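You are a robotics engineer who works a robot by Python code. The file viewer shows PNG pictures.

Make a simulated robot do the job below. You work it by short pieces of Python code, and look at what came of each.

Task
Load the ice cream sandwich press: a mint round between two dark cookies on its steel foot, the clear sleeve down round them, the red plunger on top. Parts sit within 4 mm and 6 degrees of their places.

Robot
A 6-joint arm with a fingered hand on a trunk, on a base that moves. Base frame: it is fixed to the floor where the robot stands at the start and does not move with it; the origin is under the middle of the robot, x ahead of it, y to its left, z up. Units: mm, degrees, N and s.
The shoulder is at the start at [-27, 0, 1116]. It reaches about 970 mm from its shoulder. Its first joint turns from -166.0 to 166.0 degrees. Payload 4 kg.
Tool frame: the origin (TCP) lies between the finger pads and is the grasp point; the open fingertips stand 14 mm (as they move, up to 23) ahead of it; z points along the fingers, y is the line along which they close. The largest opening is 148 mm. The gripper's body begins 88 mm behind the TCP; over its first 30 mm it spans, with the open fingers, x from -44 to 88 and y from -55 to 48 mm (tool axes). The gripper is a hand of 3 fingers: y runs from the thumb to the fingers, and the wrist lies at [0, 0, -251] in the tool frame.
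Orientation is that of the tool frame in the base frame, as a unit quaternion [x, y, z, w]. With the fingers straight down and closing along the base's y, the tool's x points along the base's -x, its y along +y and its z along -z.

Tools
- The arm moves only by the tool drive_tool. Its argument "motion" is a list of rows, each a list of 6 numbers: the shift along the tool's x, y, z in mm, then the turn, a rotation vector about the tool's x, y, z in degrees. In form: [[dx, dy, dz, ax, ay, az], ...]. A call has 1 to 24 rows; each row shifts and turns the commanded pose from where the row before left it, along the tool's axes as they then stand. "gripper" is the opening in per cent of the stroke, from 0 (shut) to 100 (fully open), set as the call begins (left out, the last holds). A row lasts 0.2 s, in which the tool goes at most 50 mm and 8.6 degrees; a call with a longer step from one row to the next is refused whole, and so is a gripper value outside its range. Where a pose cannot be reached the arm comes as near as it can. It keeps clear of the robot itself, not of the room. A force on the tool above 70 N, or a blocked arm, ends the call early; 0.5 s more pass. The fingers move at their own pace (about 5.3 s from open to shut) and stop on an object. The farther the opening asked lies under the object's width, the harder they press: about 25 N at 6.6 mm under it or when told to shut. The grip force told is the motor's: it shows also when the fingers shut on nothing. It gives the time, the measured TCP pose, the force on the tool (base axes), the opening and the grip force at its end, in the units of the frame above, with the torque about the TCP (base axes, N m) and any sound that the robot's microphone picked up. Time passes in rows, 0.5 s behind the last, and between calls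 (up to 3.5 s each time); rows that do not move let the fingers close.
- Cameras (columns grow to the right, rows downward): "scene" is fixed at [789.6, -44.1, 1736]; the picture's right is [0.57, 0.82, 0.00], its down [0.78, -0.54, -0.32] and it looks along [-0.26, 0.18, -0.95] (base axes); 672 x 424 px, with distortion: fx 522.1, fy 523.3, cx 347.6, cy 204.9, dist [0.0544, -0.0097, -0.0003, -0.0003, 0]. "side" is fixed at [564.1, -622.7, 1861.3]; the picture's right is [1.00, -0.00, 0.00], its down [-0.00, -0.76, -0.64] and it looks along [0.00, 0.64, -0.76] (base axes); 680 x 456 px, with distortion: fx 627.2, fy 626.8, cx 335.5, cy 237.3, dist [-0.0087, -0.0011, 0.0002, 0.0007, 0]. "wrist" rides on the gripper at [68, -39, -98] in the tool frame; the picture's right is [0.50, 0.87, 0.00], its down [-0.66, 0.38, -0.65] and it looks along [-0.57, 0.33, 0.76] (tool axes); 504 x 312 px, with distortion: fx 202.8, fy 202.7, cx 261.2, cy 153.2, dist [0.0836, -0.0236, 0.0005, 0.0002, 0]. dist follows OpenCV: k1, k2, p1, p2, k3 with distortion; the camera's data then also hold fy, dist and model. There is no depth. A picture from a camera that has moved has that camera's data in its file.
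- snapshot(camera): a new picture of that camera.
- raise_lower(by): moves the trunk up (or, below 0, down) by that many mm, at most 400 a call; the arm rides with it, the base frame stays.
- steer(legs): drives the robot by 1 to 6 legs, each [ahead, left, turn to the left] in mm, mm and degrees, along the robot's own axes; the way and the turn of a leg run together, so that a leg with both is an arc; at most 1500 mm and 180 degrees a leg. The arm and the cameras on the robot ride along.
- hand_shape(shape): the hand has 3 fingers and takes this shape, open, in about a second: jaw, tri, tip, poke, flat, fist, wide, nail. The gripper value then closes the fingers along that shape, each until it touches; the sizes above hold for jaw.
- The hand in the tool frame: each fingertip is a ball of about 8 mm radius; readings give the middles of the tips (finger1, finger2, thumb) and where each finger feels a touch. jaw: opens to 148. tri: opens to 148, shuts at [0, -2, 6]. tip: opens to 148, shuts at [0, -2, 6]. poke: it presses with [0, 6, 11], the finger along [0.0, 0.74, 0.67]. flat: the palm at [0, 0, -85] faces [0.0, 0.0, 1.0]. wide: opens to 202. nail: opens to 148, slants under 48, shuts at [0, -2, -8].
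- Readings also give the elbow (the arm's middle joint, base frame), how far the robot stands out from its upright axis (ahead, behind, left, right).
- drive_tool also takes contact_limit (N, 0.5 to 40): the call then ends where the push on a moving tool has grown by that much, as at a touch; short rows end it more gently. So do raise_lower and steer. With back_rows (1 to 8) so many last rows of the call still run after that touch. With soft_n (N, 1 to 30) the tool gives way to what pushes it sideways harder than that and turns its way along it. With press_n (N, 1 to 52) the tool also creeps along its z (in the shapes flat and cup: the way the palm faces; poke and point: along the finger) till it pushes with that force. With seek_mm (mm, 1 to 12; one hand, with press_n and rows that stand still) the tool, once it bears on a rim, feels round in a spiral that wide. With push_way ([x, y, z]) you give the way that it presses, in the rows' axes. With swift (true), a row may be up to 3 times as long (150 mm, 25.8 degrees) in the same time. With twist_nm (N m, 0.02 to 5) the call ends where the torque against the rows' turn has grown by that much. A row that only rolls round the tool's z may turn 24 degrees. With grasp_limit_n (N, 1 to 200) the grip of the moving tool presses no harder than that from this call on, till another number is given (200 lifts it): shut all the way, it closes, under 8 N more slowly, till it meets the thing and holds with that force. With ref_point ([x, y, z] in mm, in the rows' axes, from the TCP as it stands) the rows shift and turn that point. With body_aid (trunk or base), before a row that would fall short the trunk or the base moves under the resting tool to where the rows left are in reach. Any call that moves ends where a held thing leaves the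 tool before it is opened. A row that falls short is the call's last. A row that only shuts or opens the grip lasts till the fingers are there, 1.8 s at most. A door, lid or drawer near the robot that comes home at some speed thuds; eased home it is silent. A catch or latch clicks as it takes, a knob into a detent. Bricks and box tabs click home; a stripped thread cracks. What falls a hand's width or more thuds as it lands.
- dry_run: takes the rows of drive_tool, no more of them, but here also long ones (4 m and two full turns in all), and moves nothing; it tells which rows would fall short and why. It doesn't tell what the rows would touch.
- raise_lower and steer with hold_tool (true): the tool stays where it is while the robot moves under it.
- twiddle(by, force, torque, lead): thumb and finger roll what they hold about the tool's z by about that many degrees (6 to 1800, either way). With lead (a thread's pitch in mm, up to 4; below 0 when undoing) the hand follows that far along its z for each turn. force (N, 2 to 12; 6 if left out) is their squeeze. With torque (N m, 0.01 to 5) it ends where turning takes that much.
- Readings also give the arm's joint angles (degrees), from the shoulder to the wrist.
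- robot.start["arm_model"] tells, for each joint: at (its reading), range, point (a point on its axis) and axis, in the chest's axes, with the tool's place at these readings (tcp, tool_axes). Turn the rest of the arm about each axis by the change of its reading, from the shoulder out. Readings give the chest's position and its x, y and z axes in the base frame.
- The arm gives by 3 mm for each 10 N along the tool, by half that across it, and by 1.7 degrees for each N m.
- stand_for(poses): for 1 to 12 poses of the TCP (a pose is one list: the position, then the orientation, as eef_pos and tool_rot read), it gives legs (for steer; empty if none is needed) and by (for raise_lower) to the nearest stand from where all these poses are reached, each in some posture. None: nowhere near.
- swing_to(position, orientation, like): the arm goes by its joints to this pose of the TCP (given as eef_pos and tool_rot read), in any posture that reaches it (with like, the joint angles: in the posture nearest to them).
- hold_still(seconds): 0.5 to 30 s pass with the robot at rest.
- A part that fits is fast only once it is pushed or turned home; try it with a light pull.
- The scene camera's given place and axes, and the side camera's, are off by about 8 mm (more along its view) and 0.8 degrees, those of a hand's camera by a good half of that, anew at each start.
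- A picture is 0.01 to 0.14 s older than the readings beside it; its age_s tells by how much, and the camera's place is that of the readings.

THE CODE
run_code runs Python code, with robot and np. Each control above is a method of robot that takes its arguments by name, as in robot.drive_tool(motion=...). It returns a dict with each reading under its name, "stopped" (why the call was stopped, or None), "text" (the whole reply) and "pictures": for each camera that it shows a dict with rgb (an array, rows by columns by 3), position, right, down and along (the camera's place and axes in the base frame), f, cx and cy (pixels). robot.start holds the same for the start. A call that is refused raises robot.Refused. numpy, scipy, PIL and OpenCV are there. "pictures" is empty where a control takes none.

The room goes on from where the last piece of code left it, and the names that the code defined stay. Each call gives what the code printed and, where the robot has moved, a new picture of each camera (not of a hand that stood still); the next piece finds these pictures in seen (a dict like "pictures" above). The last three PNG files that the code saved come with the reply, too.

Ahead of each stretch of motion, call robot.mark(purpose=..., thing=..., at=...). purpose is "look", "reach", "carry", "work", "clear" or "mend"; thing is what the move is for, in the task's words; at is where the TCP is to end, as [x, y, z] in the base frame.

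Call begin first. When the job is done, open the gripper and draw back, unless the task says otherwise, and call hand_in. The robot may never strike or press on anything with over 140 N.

Request:
begin()

```text
The code runs in /workdir/runs/start0.
t: 0.0
eef_pos: [344.7, -21.5, 1110.2]
tool_rot: [-0.001, 1.0, 0.0, 0.0]
wrist_force: [1.0, 0.7, 0.3]
torque: [-0.01, 0.04, -0.01]
grip_width: 147.9
finger_force: 0.1
shape: jaw
fingertips: [[71.2, 41.0, 5.9], [-71.0, 40.2, 5.9], [-0.2, -82.8, 6.4]]
joint angles: [3.7, -6.4, 0.0, 116.1, 0.6, 62.2, -93.9]
elbow: [21.2, -2.0, 1491.4]
trunk travel left (down, up): [-266.0, 51.0]
robot x, y, heading: [1.8, 1.6, 0.1]
stands out: [428.0, 284.0, 344.0, 260.0]
chest position: [-57.3, 1.5, 1119.7]
chest axes: [[0.99, 0.0, -0.141], [0.0, 1.0, 0.0], [0.141, 0.0, 0.99]]
at 0 s; pictures: scene, wrist, side
```

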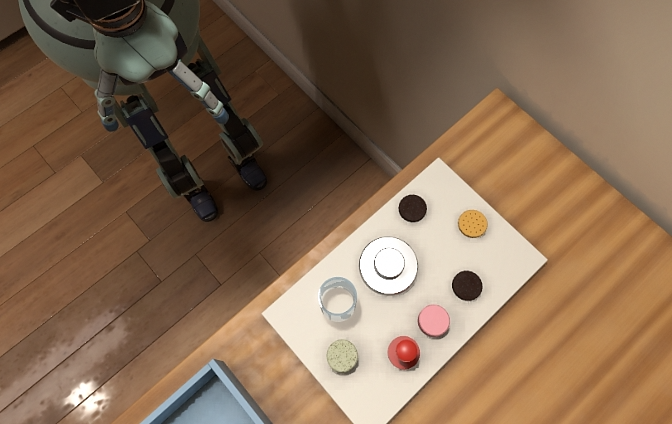

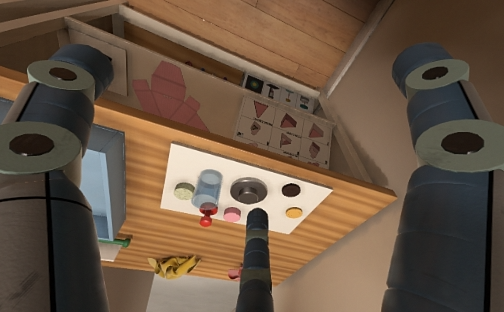

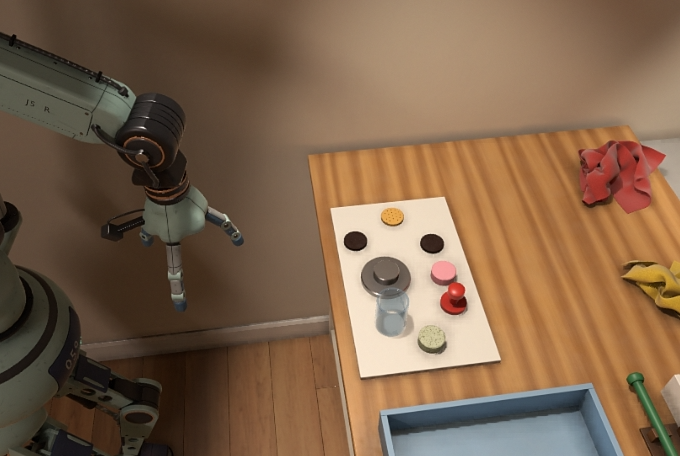

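```python
from PIL import Image
import cv2
print(robot.start.keys())
for k,v in robot.start.items():
    if k not in('pictures','text'): print(k,v)
P=robot.start['pictures']
for n,p in P.items():
    print(n,{k:(v if k!='rgb' else v.shape) for k,v in p.items()})
def crop(p,box,s,name):
    im=Image.fromarray(np.asarray(p['rgb']).astype(np.uint8)).crop(box)
    im=im.resize((im.width*s,im.height*s),Image.BICUBIC); im.save(name)
crop(P['scene'],(290,170,510,400),5,'a.png')
crop(P['side'],(325,190,505,380),6,'b.png')
crop(P['wrist'],(150,130,350,250),6,'c.png')
```

```text
dict_keys(['stopped', 'text', 't', 'eef_pos', 'tool_rot', 'wrist_force', 'torque', 'grip_width', 'finger_force', 'shape', 'fingertips', 'joint angles', 'elbow', 'trunk travel left (down, up)', 'robot x, y, heading', 'stands out', 'chest position', 'chest axes', 'pictures', 'arm_model'])
stopped None
t 0.0
eef_pos [344.7, -21.5, 1110.2]
tool_rot [-0.001, 1.0, 0.0, 0.0]
wrist_force [1.0, 0.7, 0.3]
torque [-0.01, 0.04, -0.01]
grip_width 147.9
finger_force 0.1
shape jaw
fingertips [[71.2, 41.0, 5.9], [-71.0, 40.2, 5.9], [-0.2, -82.8, 6.4]]
joint angles [3.7, -6.4, 0.0, 116.1, 0.6, 62.2, -93.9]
elbow [21.2, -2.0, 1491.4]
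trunk travel left (down, up) [-266.0, 51.0]
robot x, y, heading [1.8, 1.6, 0.1]
stands out [428.0, 284.0, 344.0, 260.0]
chest position [-57.3, 1.5, 1119.7]
chest axes [[0.99, 0.0, -0.141], [0.0, 1.0, 0.0], [0.141, 0.0, 0.99]]
arm_model {'at': [3.7, -6.42, 0.0, 116.09, 0.59, 62.23, -93.93], 'range': [[-164.0, 164.0], [-84.0, 118.0], [0.0, 0.0], [2.0, 147.0], [-164.0, 164.0], [-115.0, 115.0], [-172.0, 172.0]], 'point': [[30.0, 0.0, -167.5], [30.0, 0.0, 0.0], [17.5, 0.8, 111.6], [25.9, 0.3, 376.3], [142.6, -7.3, 374.9], [363.5, -21.5, 295.8], [373.3, -21.5, 226.5]], 'axis': [[0.0, 0.0, -1.0], [0.0645, 0.9979, 0.0], [0.0, 0.0, 0.0], [0.0645, 0.9979, 0.0], [0.9397, -0.0607, -0.3365], [0.0679, 0.9976, 0.0097], [0.1412, 0.0, -0.99]], 'slides': [False, False, False, False, False, False, False], 'tcp': [398.9, -21.5, 47.6], 'tool_axes': [[-0.99, 0.0, -0.1412], [0.0, 1.0, 0.0], [0.1412, 0.0, -0.99]]}
scene {'position': array([ 789.6,  -44.1, 1736. ]), 'right': array([0.5723, 0.8201, 0.    ]), 'down': array([ 0.7772, -0.5423, -0.3192]), 'along': array([-0.2618,  0.1827, -0.9477]), 'f': 522.1, 'cx': 347.6, 'cy': 204.9, 'fy': 523.3, 'dist': array([ 0.0544, -0.0097, -0.0003, -0.0003,  0.    ]), 'model': 'radial', 'age_s': 0.042, 'rgb': (424, 672, 3)}
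wrist {'position': array([ 276.6,  -60.3, 1208.2]), 'right': array([-4.992e-01,  8.665e-01, -6.000e-04]), 'down': array([0.6553, 0.3779, 0.654 ]), 'along': array([ 0.567 ,  0.3261, -0.7564]), 'f': 202.8, 'cx': 261.2, 'cy': 153.2, 'fy': 202.7, 'dist': array([ 0.0836, -0.0236,  0.0005,  0.0002,  0.    ]), 'model': 'radial', 'age_s': 0.013, 'rgb': (312, 504, 3)}
side {'position': array([ 564.1, -622.7, 1861.3]), 'right': array([ 1.    , -0.0045,  0.    ]), 'down': array([-0.0035, -0.7645, -0.6446]), 'along': array([ 0.0029,  0.6446, -0.7645]), 'f': 627.2, 'cx': 335.5, 'cy': 237.3, 'fy': 626.8, 'dist': array([-0.0087, -0.0011,  0.0002,  0.0007,  0.    ]), 'model': 'radial', 'age_s': 0.07, 'rgb': (456, 680, 3)}
at 0 s; pictures: a.png, b.png, c.png
```

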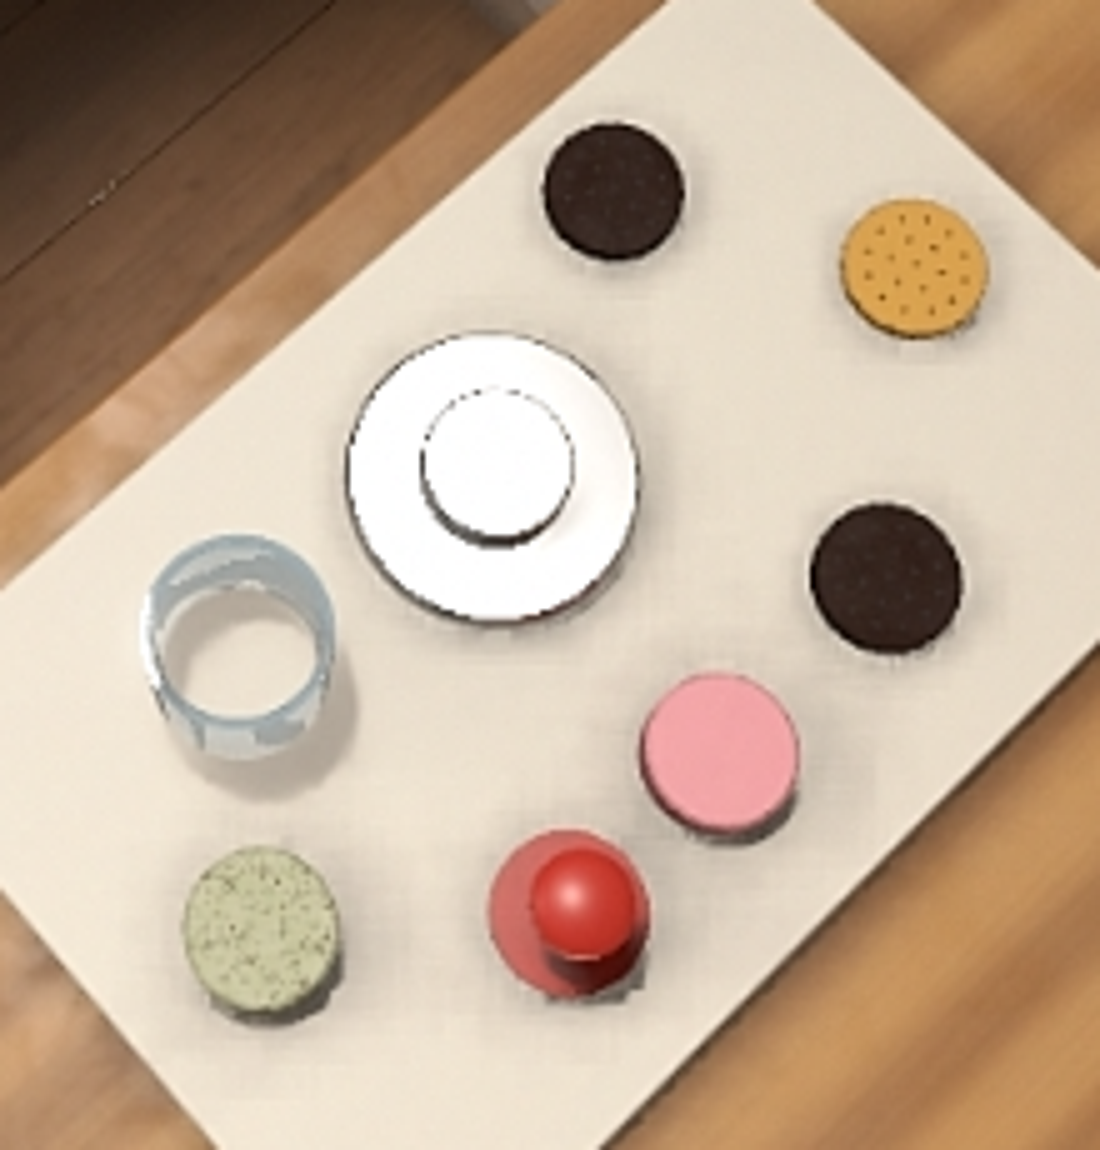

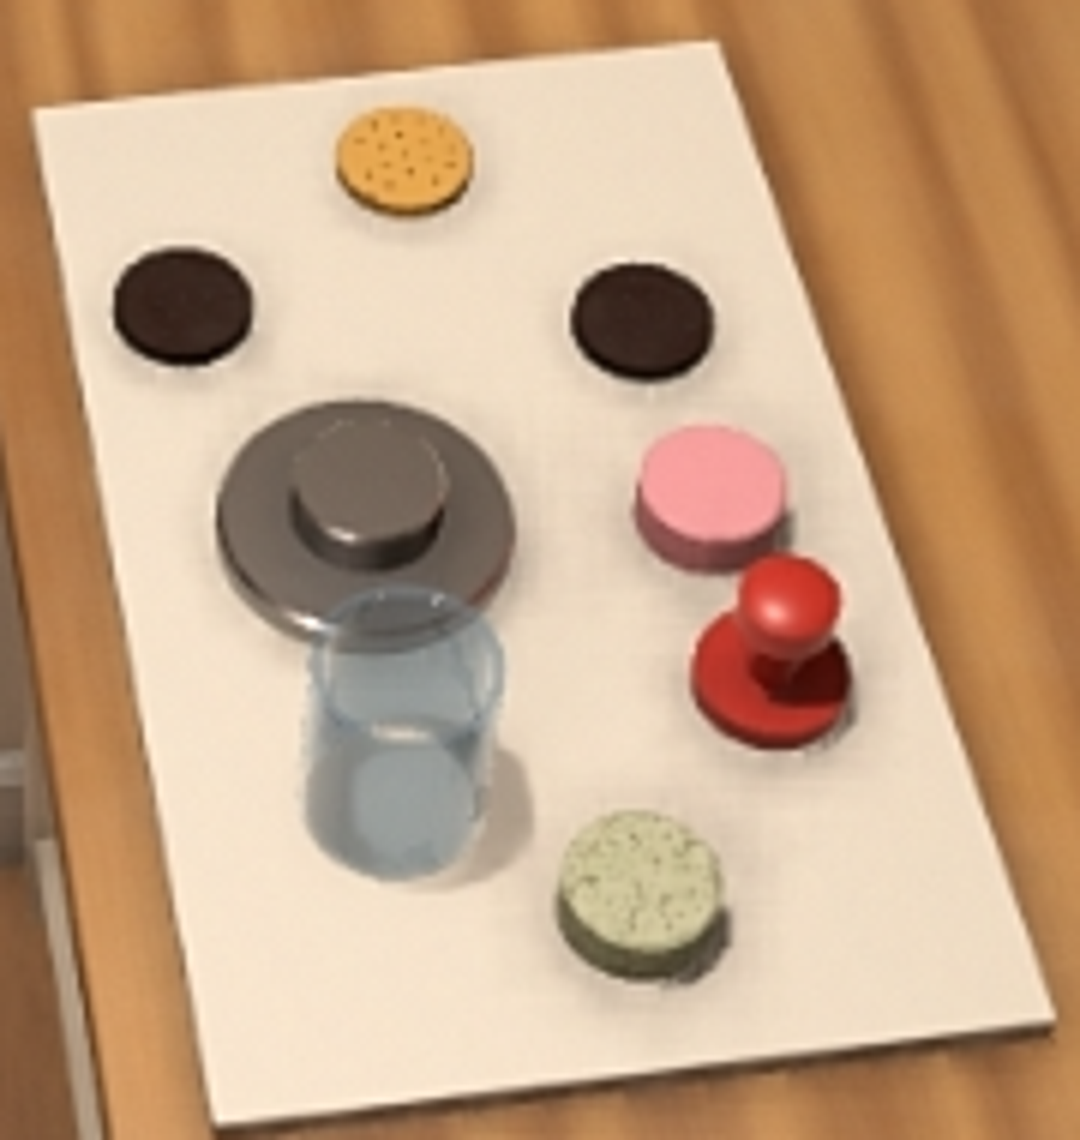

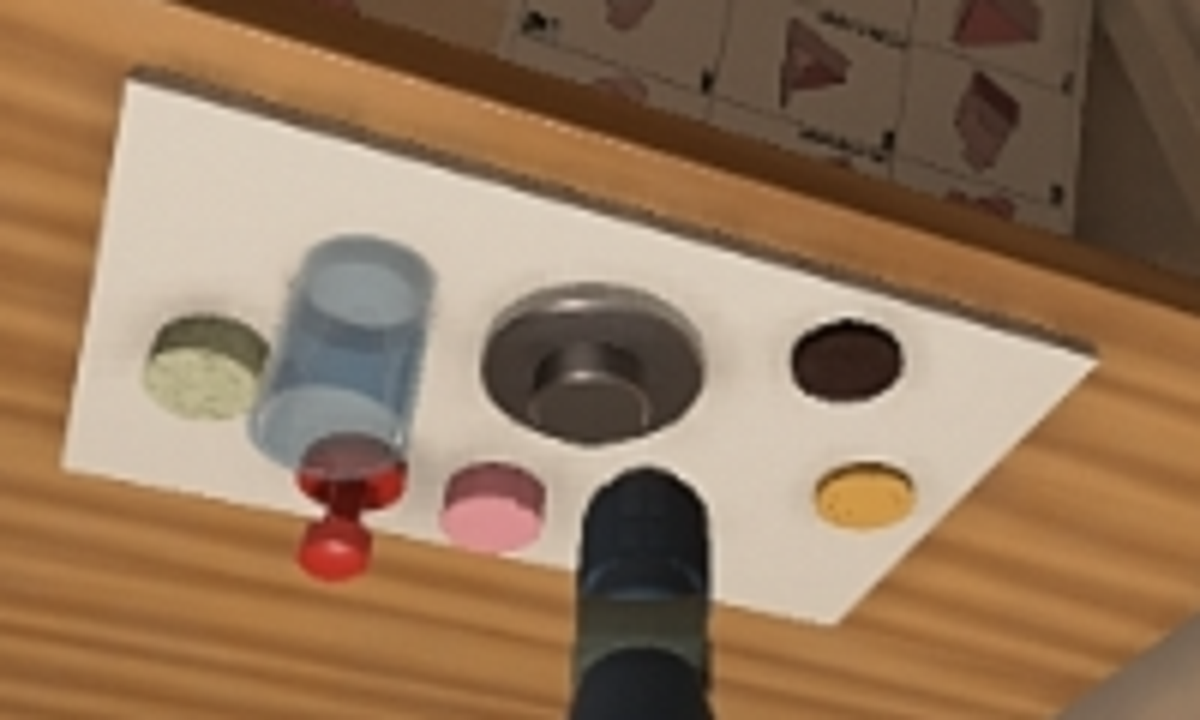

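```python
from scipy.spatial.transform import Rotation as Rot
from scipy.optimize import least_squares
def avg(cam,n=8):
    ps=[robot.snapshot(camera=cam)['pictures'][cam] for _ in range(n)]
    p=dict(ps[-1]); p['rgb']=np.mean([np.asarray(q['rgb'],float) for q in ps],0); return p
A0={c:avg(c) for c in ('scene','side','wrist')}
def Kof(p): return np.array([[p['f'],0,p['cx']],[0,p['fy'],p['cy']],[0,0,1.]])
def Rof(p):
    M=np.array([p['right'],p['down'],p['along']],float); u,s,v=np.linalg.svd(M); return u@v
def proj(p,X):
    X=np.atleast_2d(np.asarray(X,float)); Y=(X-p['position'])@Rof(p).T
    x=Y[:,0]/Y[:,2]; y=Y[:,1]/Y[:,2]; k1,k2,p1,p2,k3=p['dist']; r2=x*x+y*y
    d=1+k1*r2+k2*r2*r2+k3*r2**3
    xd=x*d+2*p1*x*y+p2*(r2+2*x*x); yd=y*d+p1*(r2+2*y*y)+2*p2*x*y
    return np.c_[p['f']*xd+p['cx'],p['fy']*yd+p['cy']]
def ray(p,uv):
    uv=np.atleast_2d(np.asarray(uv,float))
    n=cv2.undistortPointsIter(uv.reshape(-1,1,2),Kof(p),np.asarray(p['dist'],float),None,None,(3,100,1e-9)).reshape(-1,2)
    d=np.c_[n,np.ones(len(n))]@Rof(p); return d/np.linalg.norm(d,axis=1)[:,None]
def onz(p,uv,z):
    d=ray(p,uv); t=(z-p['position'][2])/d[:,2]; return p['position']+d*t[:,None]
def tri(obs):
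    A=np.zeros((3,3));b=np.zeros(3)
    for p,uv in obs:
        d=ray(p,uv)[0]; M=np.eye(3)-np.outer(d,d); A+=M; b+=M@p['position']
    X=np.linalg.solve(A,b); return X,[np.round(proj(p,X)[0]-uv,1) for p,uv in obs]
sc=lambda x,y:np.array([290+x/5-.5,170+y/5-.5]); sd=lambda x,y:np.array([325+x/6-.5,190+y/6-.5]); wr=lambda x,y:np.array([150+x/6-.5,130+y/6-.5])
pts={'ck1':(sc(613,190),sd(183,303),wr(848,364)),'ck2':(sc(886,577),sd(643,318),None),'crk':(sc(914,266),sd(404,156),wr(865,499)),
'foot':(sc(498,463),sd(369,478),wr(590,408)),'pink':(sc(721,752),sd(713,484),wr(492,521)),'mint':(sc(261,928),sd(640,880),wr(203,385)),
'knob':(sc(585,903),sd(789,603),wr(334,550)),'c1':(np.array([438.,157]),sd(33,110),wr(1098,362)),'c2':(np.array([547.,260]),sd(717,41),wr(835,624)),
'c3':(np.array([262.,314]),sd(215,1124),wr(128,79))}
for k,v in pts.items():
    obs=[(A0[c],u) for c,u in zip(('scene','side','wrist'),v) if u is not None]
    X,e=tri(obs); print(k,X.round(1),e, tri(obs[:2])[0].round(1))
crop(A0['scene'],(250,145,560,424),4,'a.png')
crop(A0['side'],(325,190,505,380),6,'b.png')
crop(A0['side'],(80,80,260,330),4,'c.png')
```

```text
ck1 [612.  219.6 856.8] [array([ 0. , -2.8]), array([ 1.6, -1.1]), array([-1.6, -1.3])] [611.8 219.9 850.5]
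ck2 [773.4 212.5 850.2] [array([-0.8, -2.7]), array([2.1, 0.8])] [773.4 212.5 850.2]
crk [694.  288.4 856.8] [array([-0.5, -2.9]), array([ 1.9, -1.1]), array([-1.2, -1.2])] [694.2 290.9 848. ]
foot [670.8 123.2 880.2] [array([-0.1, -3.1]), array([ 2.1, -0.4]), array([-1., -1.])] [670.7 122.6 876.8]
pink [786.4 128.2 870.2] [array([-0.4, -3.9]), array([ 2.7, -0.6]), array([-1. , -0.9])] [786.7 127.7 866.1]
mint [746.4 -25.3 873.3] [array([ 0.1, -4. ]), array([ 3.1, -0.3]), array([-1.1, -0.9])] [746.1 -26.8 871.5]
knob [798.5  59.2 899.7] [array([-0.7, -3.7]), array([ 2.9, -0.6]), array([-0.7, -0.9])] [798.7  59.2 895.1]
c1 [559.5 319.  850.4] [array([-0.4, -2.6]), array([ 1.5, -1.6]), array([-1.9, -1.6])] [558.6 322.6 839.2]
c2 [816.7 355.2 847.3] [array([-0.7, -3.9]), array([ 2.2, -1.3]), array([-1.4, -1.3])] [818.2 358.1 837.4]
c3 [615.8 -96.3 851.1] [array([ 0.4, -3.6]), array([3. , 0.5]), array([-1.1, -0.8])] [615.4 -97.9 851.6]
at 0 s; pictures: a.png, b.png, c.png
```

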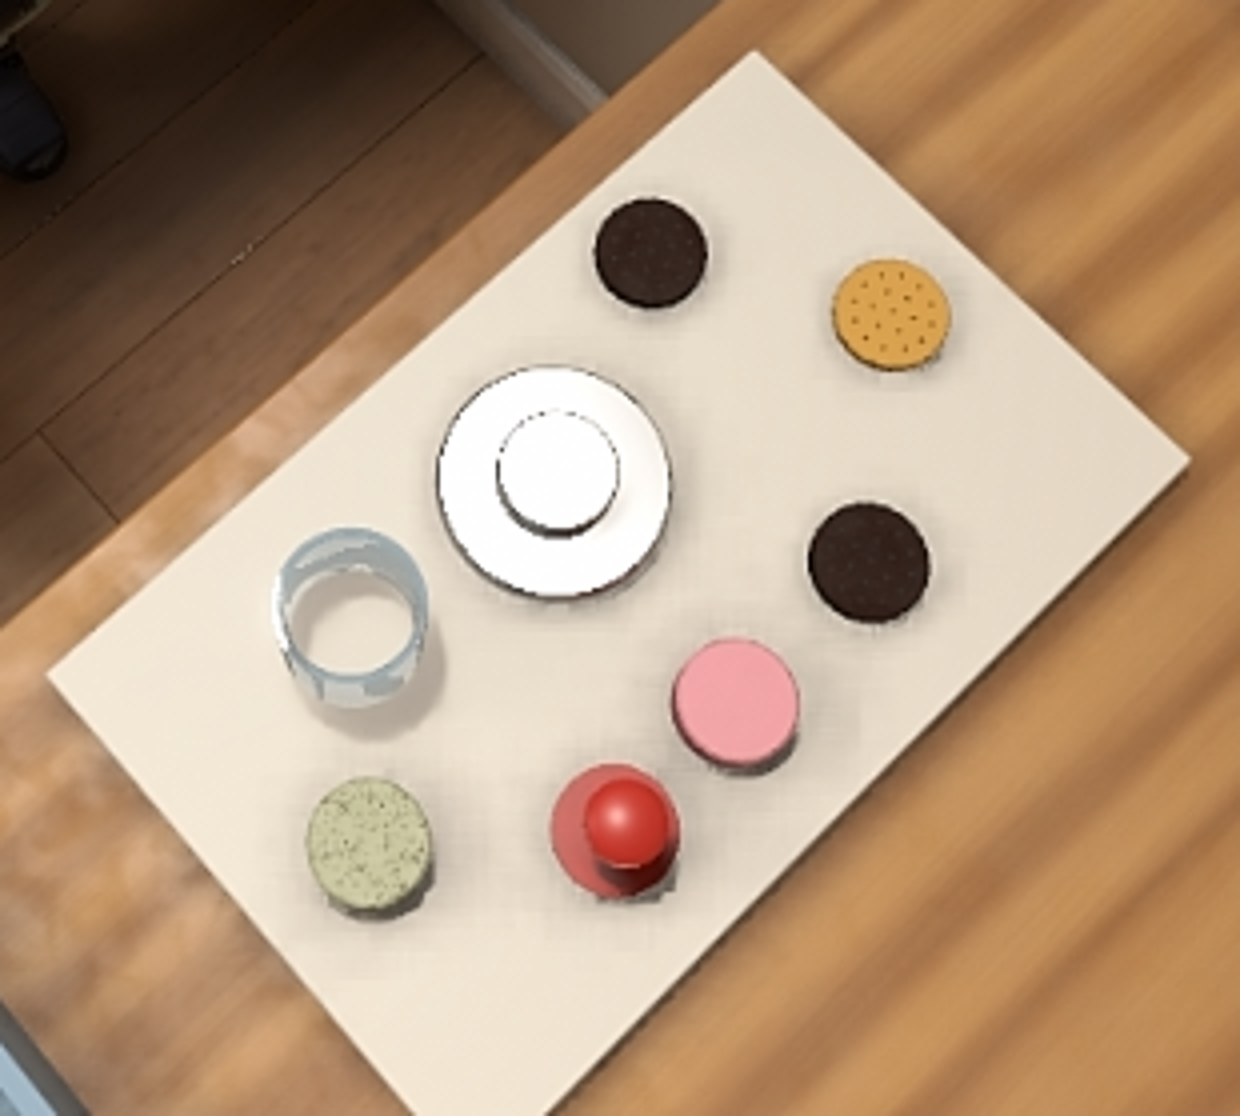

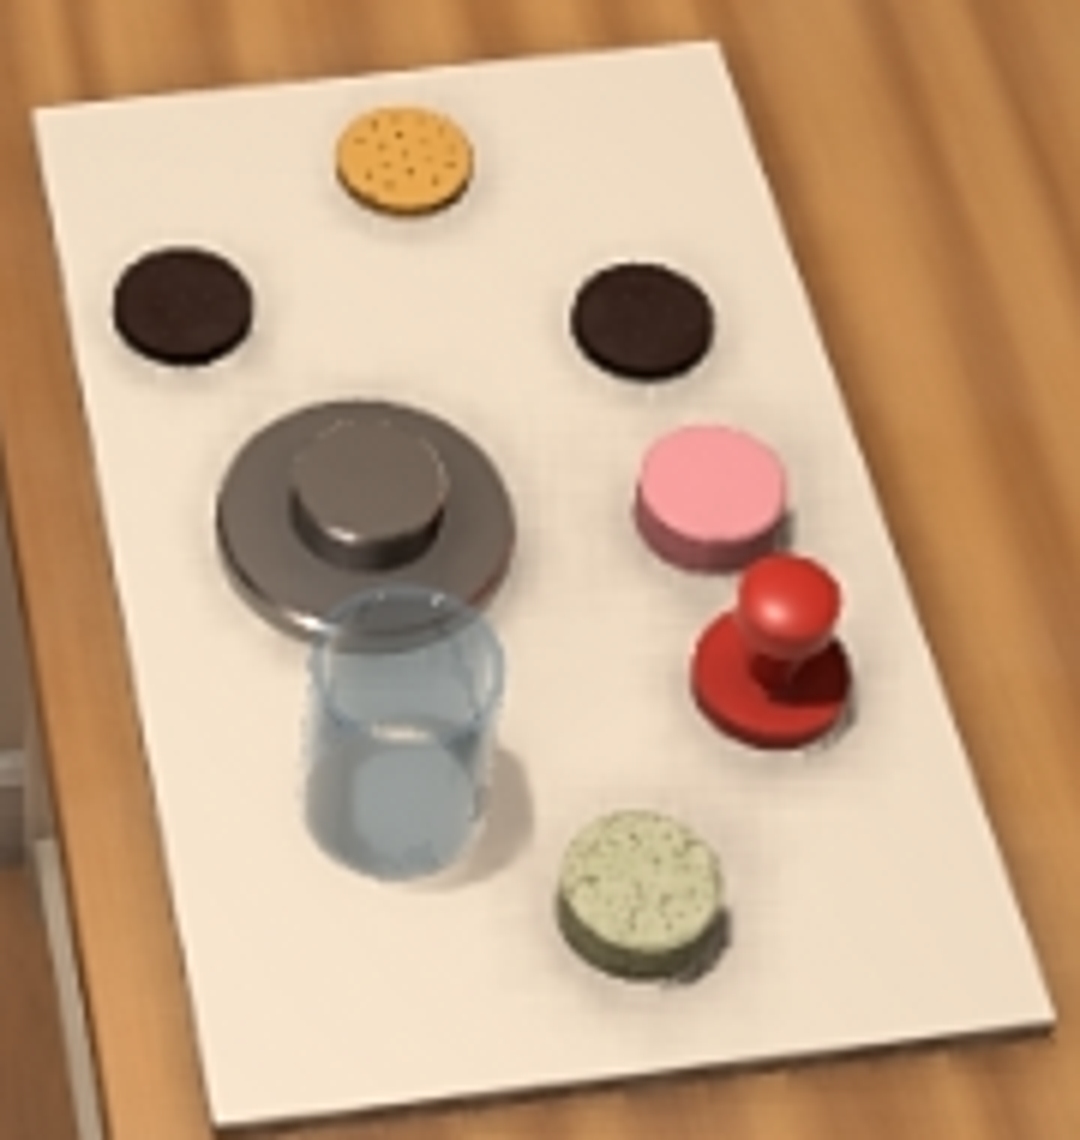

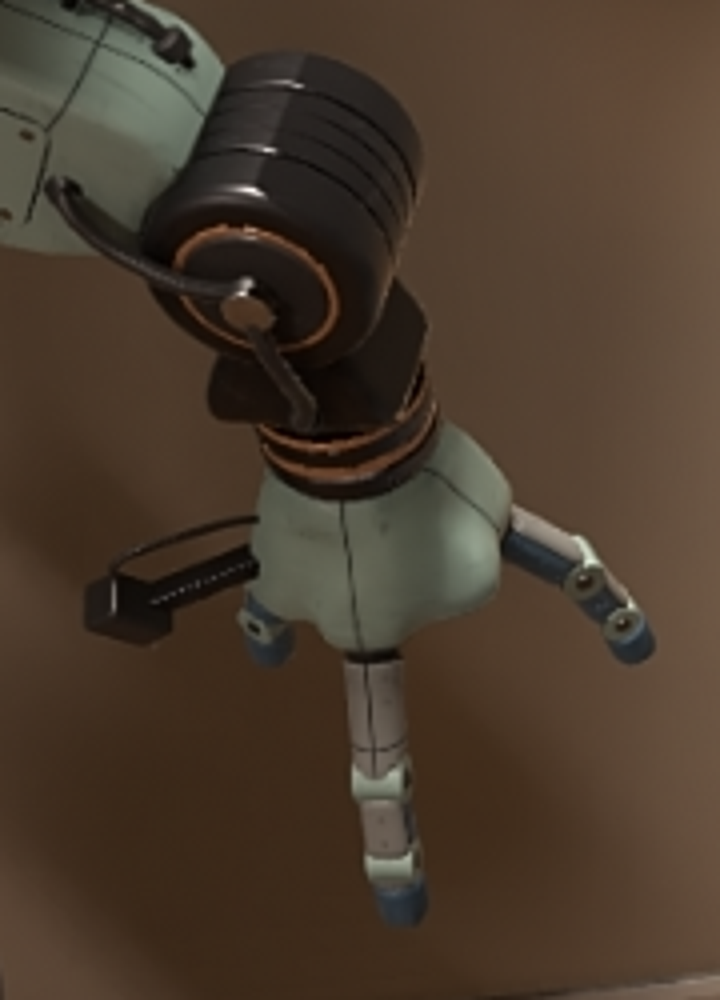

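```python
from scipy.ndimage import map_coordinates, gaussian_filter1d
def adj(p,d):
    q=dict(p); R=Rof(p); R2=Rot.from_rotvec(np.radians(d[3:])).as_matrix()@R
    q['right'],q['down'],q['along']=R2; q['position']=np.asarray(p['position'],float)+np.asarray(d[:3])@R
    return q
names=list(pts)
pts['c4']=(None,sd(1055,1018),wr(62,466)); names=list(pts)
X0=[]
for k in names:
    X0.append(tri([(A0[c],u) for c,u in zip(('scene','side','wrist'),pts[k]) if u is not None])[0])
def res(x):
    cams=[adj(A0[c],x[6*i:6*i+6]) for i,c in enumerate(('scene','side','wrist'))]
    X=x[18:].reshape(-1,3); r=[]
    for k,Xk in zip(names,X):
        for c,u in zip(cams,pts[k]):
            if u is not None: r+=list((proj(c,Xk)[0]-u)/0.4)
    r+=list(x[:18]/np.array([4,4,7,.45,.45,.45]*2+[2.3,2.3,4,.27,.27,.27]))
    z={k:Xk[2] for k,Xk in zip(names,X)}
    r+=[(z['c1']-z[k])/.1 for k in('c2','c3','c4')]+[(z['ck1']-z['ck2'])/.1,(z['pink']-z['mint'])/.1]
    return np.array(r)
s=least_squares(res,np.r_[np.zeros(18),np.ravel(X0)])
print(s.cost,s.x[:18].reshape(3,6).round(2))
for k,X in zip(names,s.x[18:].reshape(-1,3)): print(k,X.round(1))
D0={c:s.x[6*i:6*i+6] for i,c in enumerate(('scene','side','wrist'))}
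C0={c:adj(A0[c],D0[c]) for c in D0}
print('sleeve top',tri([(C0['scene'],sc(240,630)),(C0['side'],sd(405,665)),(C0['wrist'],wr(330,425))]))
print('sleeve bot',tri([(C0['scene'],sc(242,671)),(C0['side'],sd(395,805)),(C0['wrist'],wr(365,283))]))
print('table corner',tri([(C0['scene'],np.array([497,88.])),(C0['side'],np.array([309,154.])),(C0['wrist'],np.array([396,197.]))]))
print('wall base',onz(C0['side'],[[200,340],[325,330]],0), onz(C0['scene'],[[215,5],[385,175]],0))
print('feet',onz(C0['scene'],[[206,218],[257,188]],20))
q=[0,1,0,0]
poses=[[612,220,865]+q,[773,212,865]+q,[671,123,1030]+q,[746,-25,870]+q,[798,59,900]+q,[798,59,1010]+q,[665,15,920]+q,[665,15,1030]+q]
print(robot.stand_for(poses=poses)['text'])
```

```text
9.019288291580446 [[-0.69 -2.74  5.6  -0.49  0.01 -0.06]
 [ 1.6  -0.   -5.26 -0.33  0.05  0.  ]
 [-0.27  0.19  1.1   0.22  0.11 -0.03]]
ck1 [608.6 218.8 866.6]
ck2 [768.  210.8 866.6]
crk [690.  287.  866.7]
foot [666.8 123.7 889. ]
pink [781.3 128.2 879.9]
mint [741.7 -23.  879.9]
knob [793.5  60.6 907.2]
c1 [556.9 318.2 859.2]
c2 [811.4 351.3 859.2]
c3 [611.7 -93.1 859.2]
c4 [865.4 -59.4 859.2]
sleeve top (array([669.32865868,  19.37105765, 932.79066997]), [array([-0.2,  0.2]), array([-0. ,  0.2]), array([0.3, 0.2])])
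sleeve bot (array([670.78180375,  17.82430787, 860.40298262]), [array([-0.1,  0.4]), array([-0.1, -0.5]), array([-0. , -0.2])])
table corner (array([504.84947248, 506.51591784, 845.42108229]), [array([0.3, 0.4]), array([-0.3,  0.6]), array([0.5, 0.4])])
wall base [[ 1.03747184e+02  5.03639197e+02  0.00000000e+00]
 [ 5.32706872e+02  5.42114178e+02 -2.27373675e-13]] [[-700.94711353  349.9874945     0.        ]
 [ 277.57172779  475.25780256    0.        ]]
feet [[  59.92754028 -127.81868391   20.        ]
 [  66.02477108   72.65423024   20.        ]]
legs: [[300.0, 0.0, 0.0]]
by: 0.0
at 0 s; pictures: scene, wrist, side
```

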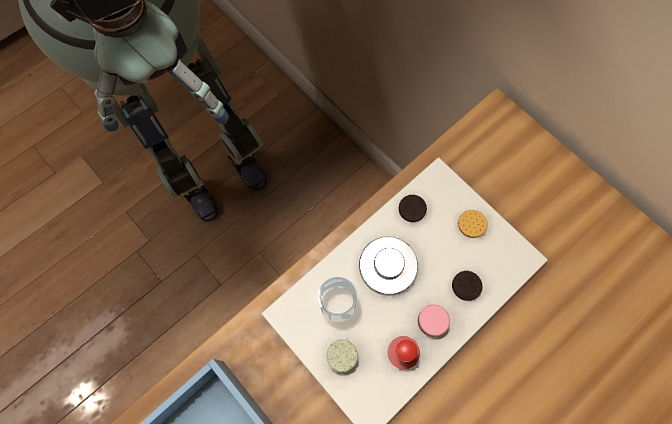

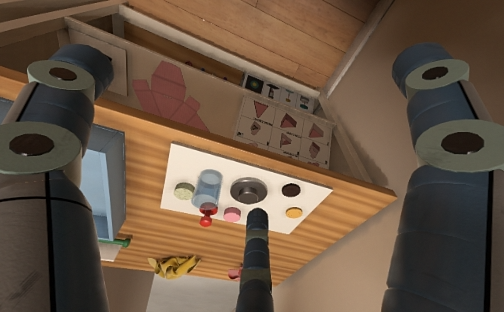

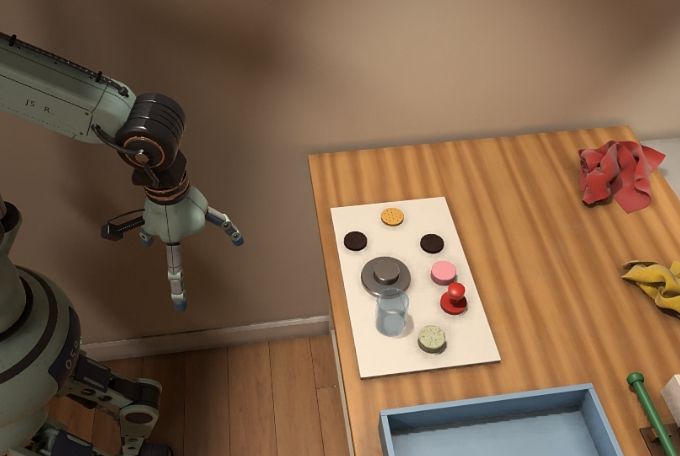

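```python
def show(r,keys=('t','stopped','eef_pos','tool_rot','wrist_force','torque','grip_width','finger_force','fingertips')):
    print(r['text'])
VIEWS=[dict(p=A0['wrist'],r=robot.start,tag='start')]
robot.mark(purpose='reach',thing='first dark cookie',at=[645,-21,1110])
r=robot.steer(legs=[[300,0,0]]); show(r)
```

```text
t: 2.4
eef_pos: [648.3, -20.7, 1111.1]
tool_rot: [-0.002, 1.0, 0.0, 0.0]
wrist_force: [-0.5, 0.6, -0.3]
torque: [-0.02, 0.03, 0.02]
grip_width: 147.9
finger_force: 0.0
shape: jaw
fingertips: [[71.2, 41.0, 5.9], [-71.0, 40.2, 5.9], [-0.2, -82.8, 6.4]]
joint angles: [3.7, -6.4, 0.0, 116.1, 0.6, 62.2, -93.9]
elbow: [325.3, 1.1, 1488.5]
trunk travel left (down, up): [-266.0, 51.0]
robot x, y, heading: [303.4, -1.9, 0.0]
stands out: [428.0, 284.0, 344.0, 260.0]
chest position: [247.1, 0.3, 1119.4]
chest axes: [[0.99, 0.0015, -0.1413], [-0.0015, 1.0, 0.0], [0.1413, 0.0002, 0.99]]
at 2 s; pictures: scene, wrist, side
```

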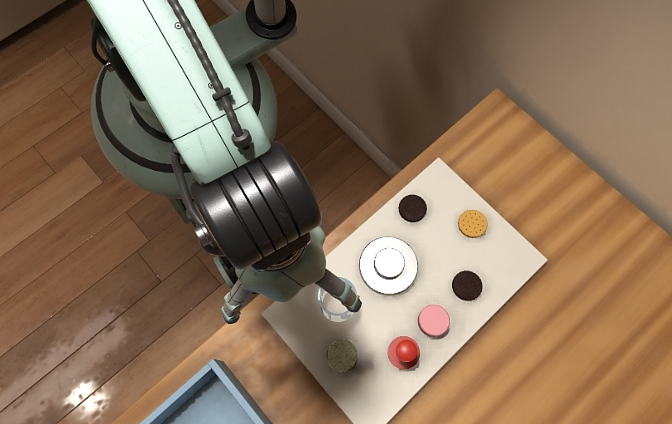

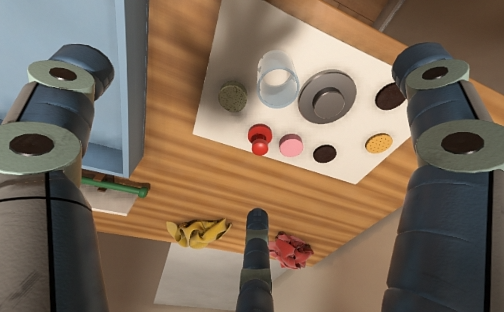

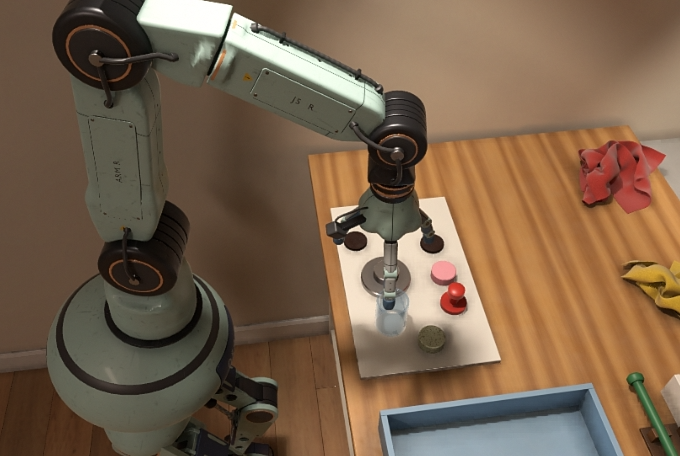

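```python
def grab(tag,cams=('wrist',),n=8):
    rr=robot.snapshot(camera='wrist')
    v=dict(p=avg('wrist',n),r=LAST,tag=tag)
    for c in cams:
        if c!='wrist': v[c]=avg(c,n)
    VIEWS.append(v); return v
LAST=r
v=grab('stand',('wrist','scene','side'))
print(robot.snapshot(camera='wrist')['text'])
print({k:x for k,x in v['p'].items() if k!='rgb'})
def Rtool(yaw): return Rot.from_euler('z',yaw,degrees=True)*Rot.from_quat([0,1,0,0])
def rows_from(poses,p0,R0):
    rows=[];p=np.array(p0,float);R=R0
    for q,Q in poses:
        rows.append([float(a) for a in np.r_[R.inv().apply(np.array(q)-p),np.degrees((R.inv()*Q).as_rotvec())]]); p=np.array(q,float);R=Q
    return rows
def path(ctrl,R1,n,p0=None,R0=None,ease=True):
    # Bezier path through control points, eased
    p0=np.array(LAST['eef_pos'] if p0 is None else p0,float); R0=Rot.from_quat(LAST['tool_rot']) if R0 is None else R0
    Pc=np.array([p0]+[np.array(c,float) for c in ctrl])
    def bez(t):
        Q=Pc.copy()
        while len(Q)>1: Q=Q[:-1]*(1-t)+Q[1:]*t
        return Q[0]
    T=np.linspace(0,1,300); B=np.array([bez(t) for t in T]); L=np.r_[0,np.cumsum(np.linalg.norm(np.diff(B,axis=0),axis=1))]
    rv=(R0.inv()*R1).as_rotvec(); out=[]
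    for i in range(1,n+1):
        u=i/n; s=0.35*u+0.65*(3*u*u-2*u**3) if ease else u
        out.append((bez(np.interp(s*L[-1],L,T)) if L[-1]>0 else p0,R0*Rot.from_rotvec(rv*s)))
    return rows_from(out,p0,R0),out
YAW=-45
rows,out=path([[620,200,1080],[609,219,935]],Rtool(YAW),14)
print(np.round(rows,1)); print(robot.dry_run(motion=rows)['text'])
chk=[([609,219,935],),([609,219,875],),([667,124,960],),([742,-23,880],),([768,211,875],),([670,18,1020],),([794,61,900],),([667,124,1060],)]
print(robot.dry_run(motion=rows_from([(c[0],Rtool(YAW)) for c in chk],LAST['eef_pos'],Rot.from_quat(LAST['tool_rot'])))['text'])
crop(v['p'],(185,0,425,195),5,'a.png')
crop(v['scene'],(200,220,380,340),6,'b.png')
```

```text
taken
{'position': array([ 580.7,  -59.2, 1208.5]), 'right': array([-5.009e-01,  8.655e-01, -5.000e-04]), 'down': array([0.6547, 0.3793, 0.6538]), 'along': array([ 0.566 ,  0.3272, -0.7567]), 'f': 202.8, 'cx': 261.2, 'cy': 153.2, 'fy': 202.7, 'dist': array([ 0.0836, -0.0236,  0.0005,  0.0002,  0.    ]), 'model': 'radial', 'age_s': 0.021}
[[ 1.4 11.   1.6  0.   0.   1.6]
 [ 2.5 16.3  2.8  0.   0.   2.3]
 [ 4.1 20.5  4.2  0.   0.   3. ]
 [ 6.  23.5  6.   0.   0.   3.5]
 [ 8.2 25.2  8.2  0.   0.   3.9]
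 [10.4 25.5 10.9  0.   0.   4.1]
 [12.2 24.2 14.   0.   0.   4.3]
 [13.2 21.5 17.2  0.   0.   4.3]
 [12.9 17.4 20.1  0.   0.   4.1]
 [11.4 12.6 21.9  0.   0.   3.9]
 [ 8.8  8.  21.9  0.   0.   3.5]
 [ 6.   4.4 20.   0.   0.   3. ]
 [ 3.6  2.  16.2  0.   0.   2.3]
 [ 1.8  0.7 11.   0.   0.   1.6]]
every row is in reach
fingertips at the last pose, as now bent (base frame): [[588.0, 298.0, 929.0], [689.0, 198.0, 929.0], [551.0, 161.0, 929.0]]
every row is in reach
fingertips at the last pose, as now bent (base frame): [[646.0, 203.0, 1054.0], [746.0, 102.0, 1054.0], [609.0, 66.0, 1054.0]]
at 2 s; pictures: scene, wrist, side, a.png, b.png
```

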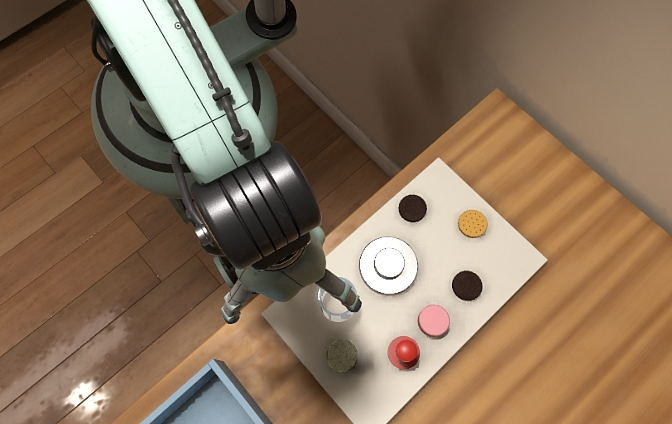

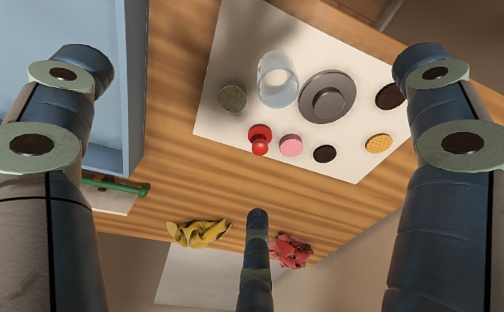

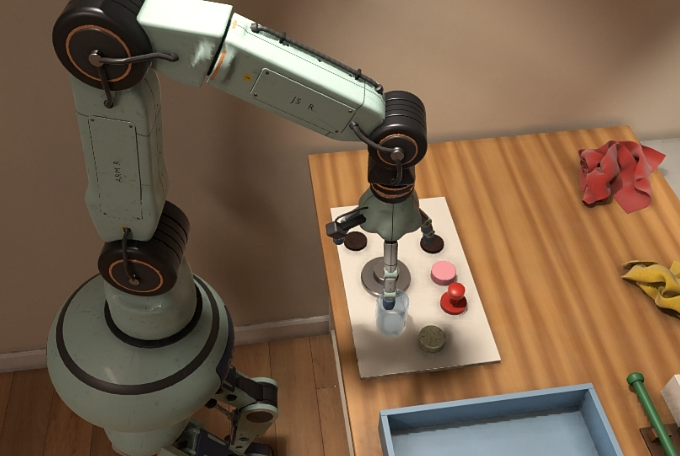

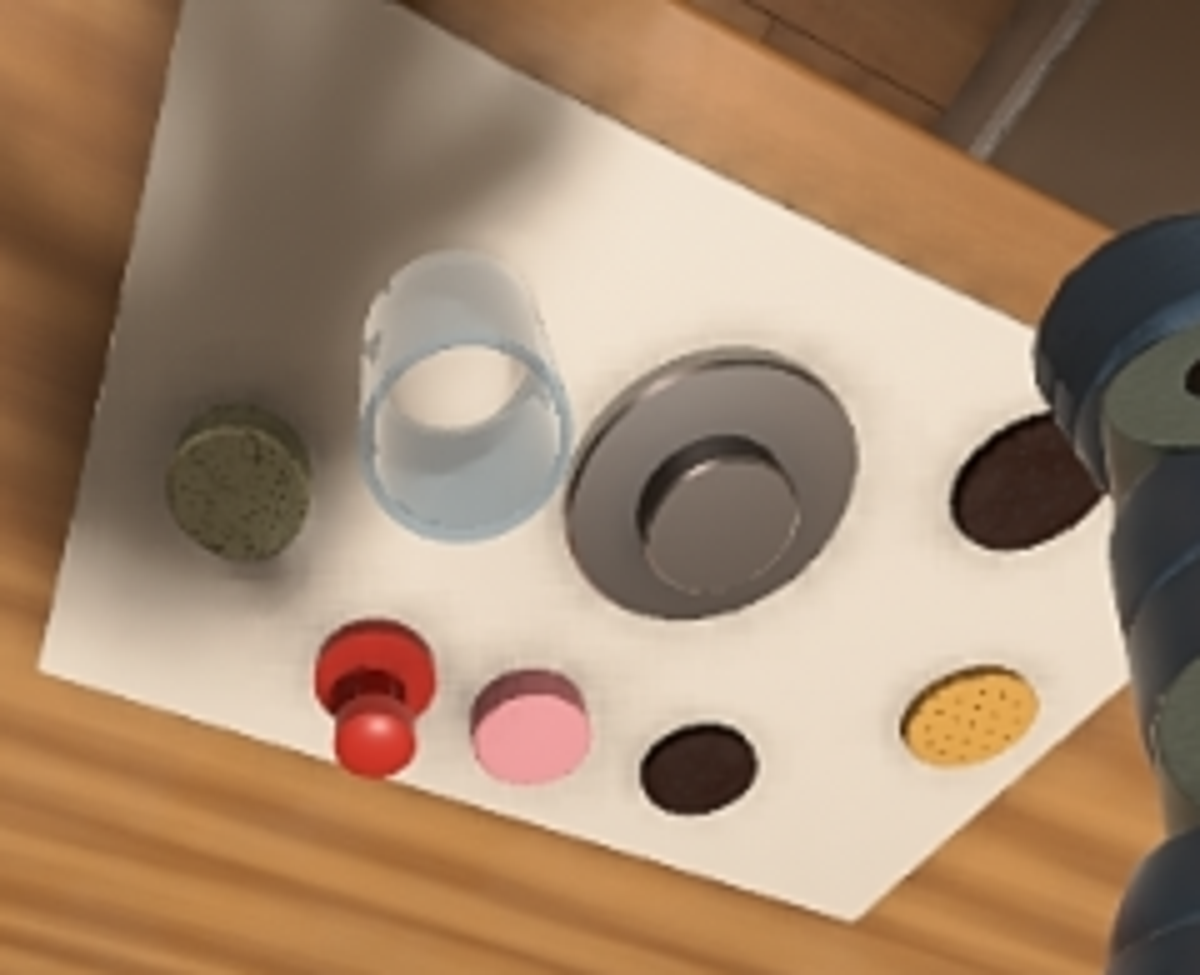

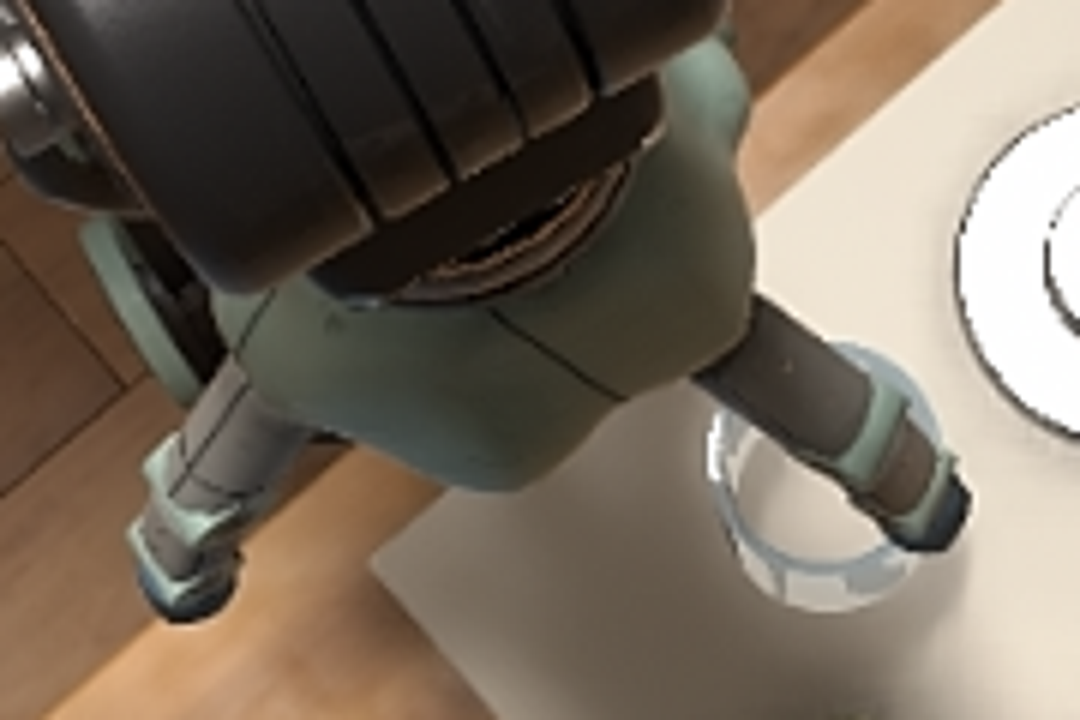

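```python
def go(rows,**kw):
    global LAST
    r=robot.drive_tool(motion=rows,**kw); LAST=r
    for k in ('t','stopped','eef_pos','tool_rot','wrist_force','torque','grip_width','finger_force','fingertips'): print(k,r.get(k),end='; ')
    ex=[k for k in r if k not in robot.start]
    print({k:r[k] for k in ex}); return r
robot.mark(purpose='reach',thing='first dark cookie',at=[609,219,935])
r=go(rows,gripper=48); print(r['text'])
v=grab('above_ck1',('wrist','scene','side'))
crop(v['p'],(0,0,504,312),3,'a.png')
```

```text
t 5.6; stopped None; eef_pos [609.2, 217.2, 933.9]; tool_rot [0.384, 0.923, -0.002, -0.001]; wrist_force [-0.3, -0.7, 0.1]; torque [-0.04, 0.01, -0.02]; grip_width 70.3; finger_force 0.0; fingertips [[37.7, 21.8, 5.7], [-37.2, 21.7, 6.0], [-0.4, -43.4, 6.3]]; {"joints allow a turn about the tool's z of": [170.0, -170.0]}
t: 5.6
eef_pos: [609.2, 217.2, 933.9]
tool_rot: [0.384, 0.923, -0.002, -0.001]
wrist_force: [-0.3, -0.7, 0.1]
torque: [-0.04, 0.01, -0.02]
grip_width: 70.3
finger_force: 0.0
shape: jaw
fingertips: [[37.7, 21.8, 5.7], [-37.2, 21.7, 6.0], [-0.4, -43.4, 6.3]]
joint angles: [-34.3, 14.9, 0.0, 124.1, -8.1, 34.9, -4.1]
elbow: [436.4, 75.6, 1449.9]
joints allow a turn about the tool's z of: [170.0, -170.0]
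trunk travel left (down, up): [-266.0, 51.0]
robot x, y, heading: [303.8, -1.9, 0.0]
stands out: [382.0, 284.0, 344.0, 260.0]
chest position: [247.3, 0.4, 1119.3]
chest axes: [[0.99, 0.0015, -0.1411], [-0.0015, 1.0, -0.0001], [0.1411, 0.0003, 0.99]]
at 6 s; pictures: scene, wrist, side, a.png
```

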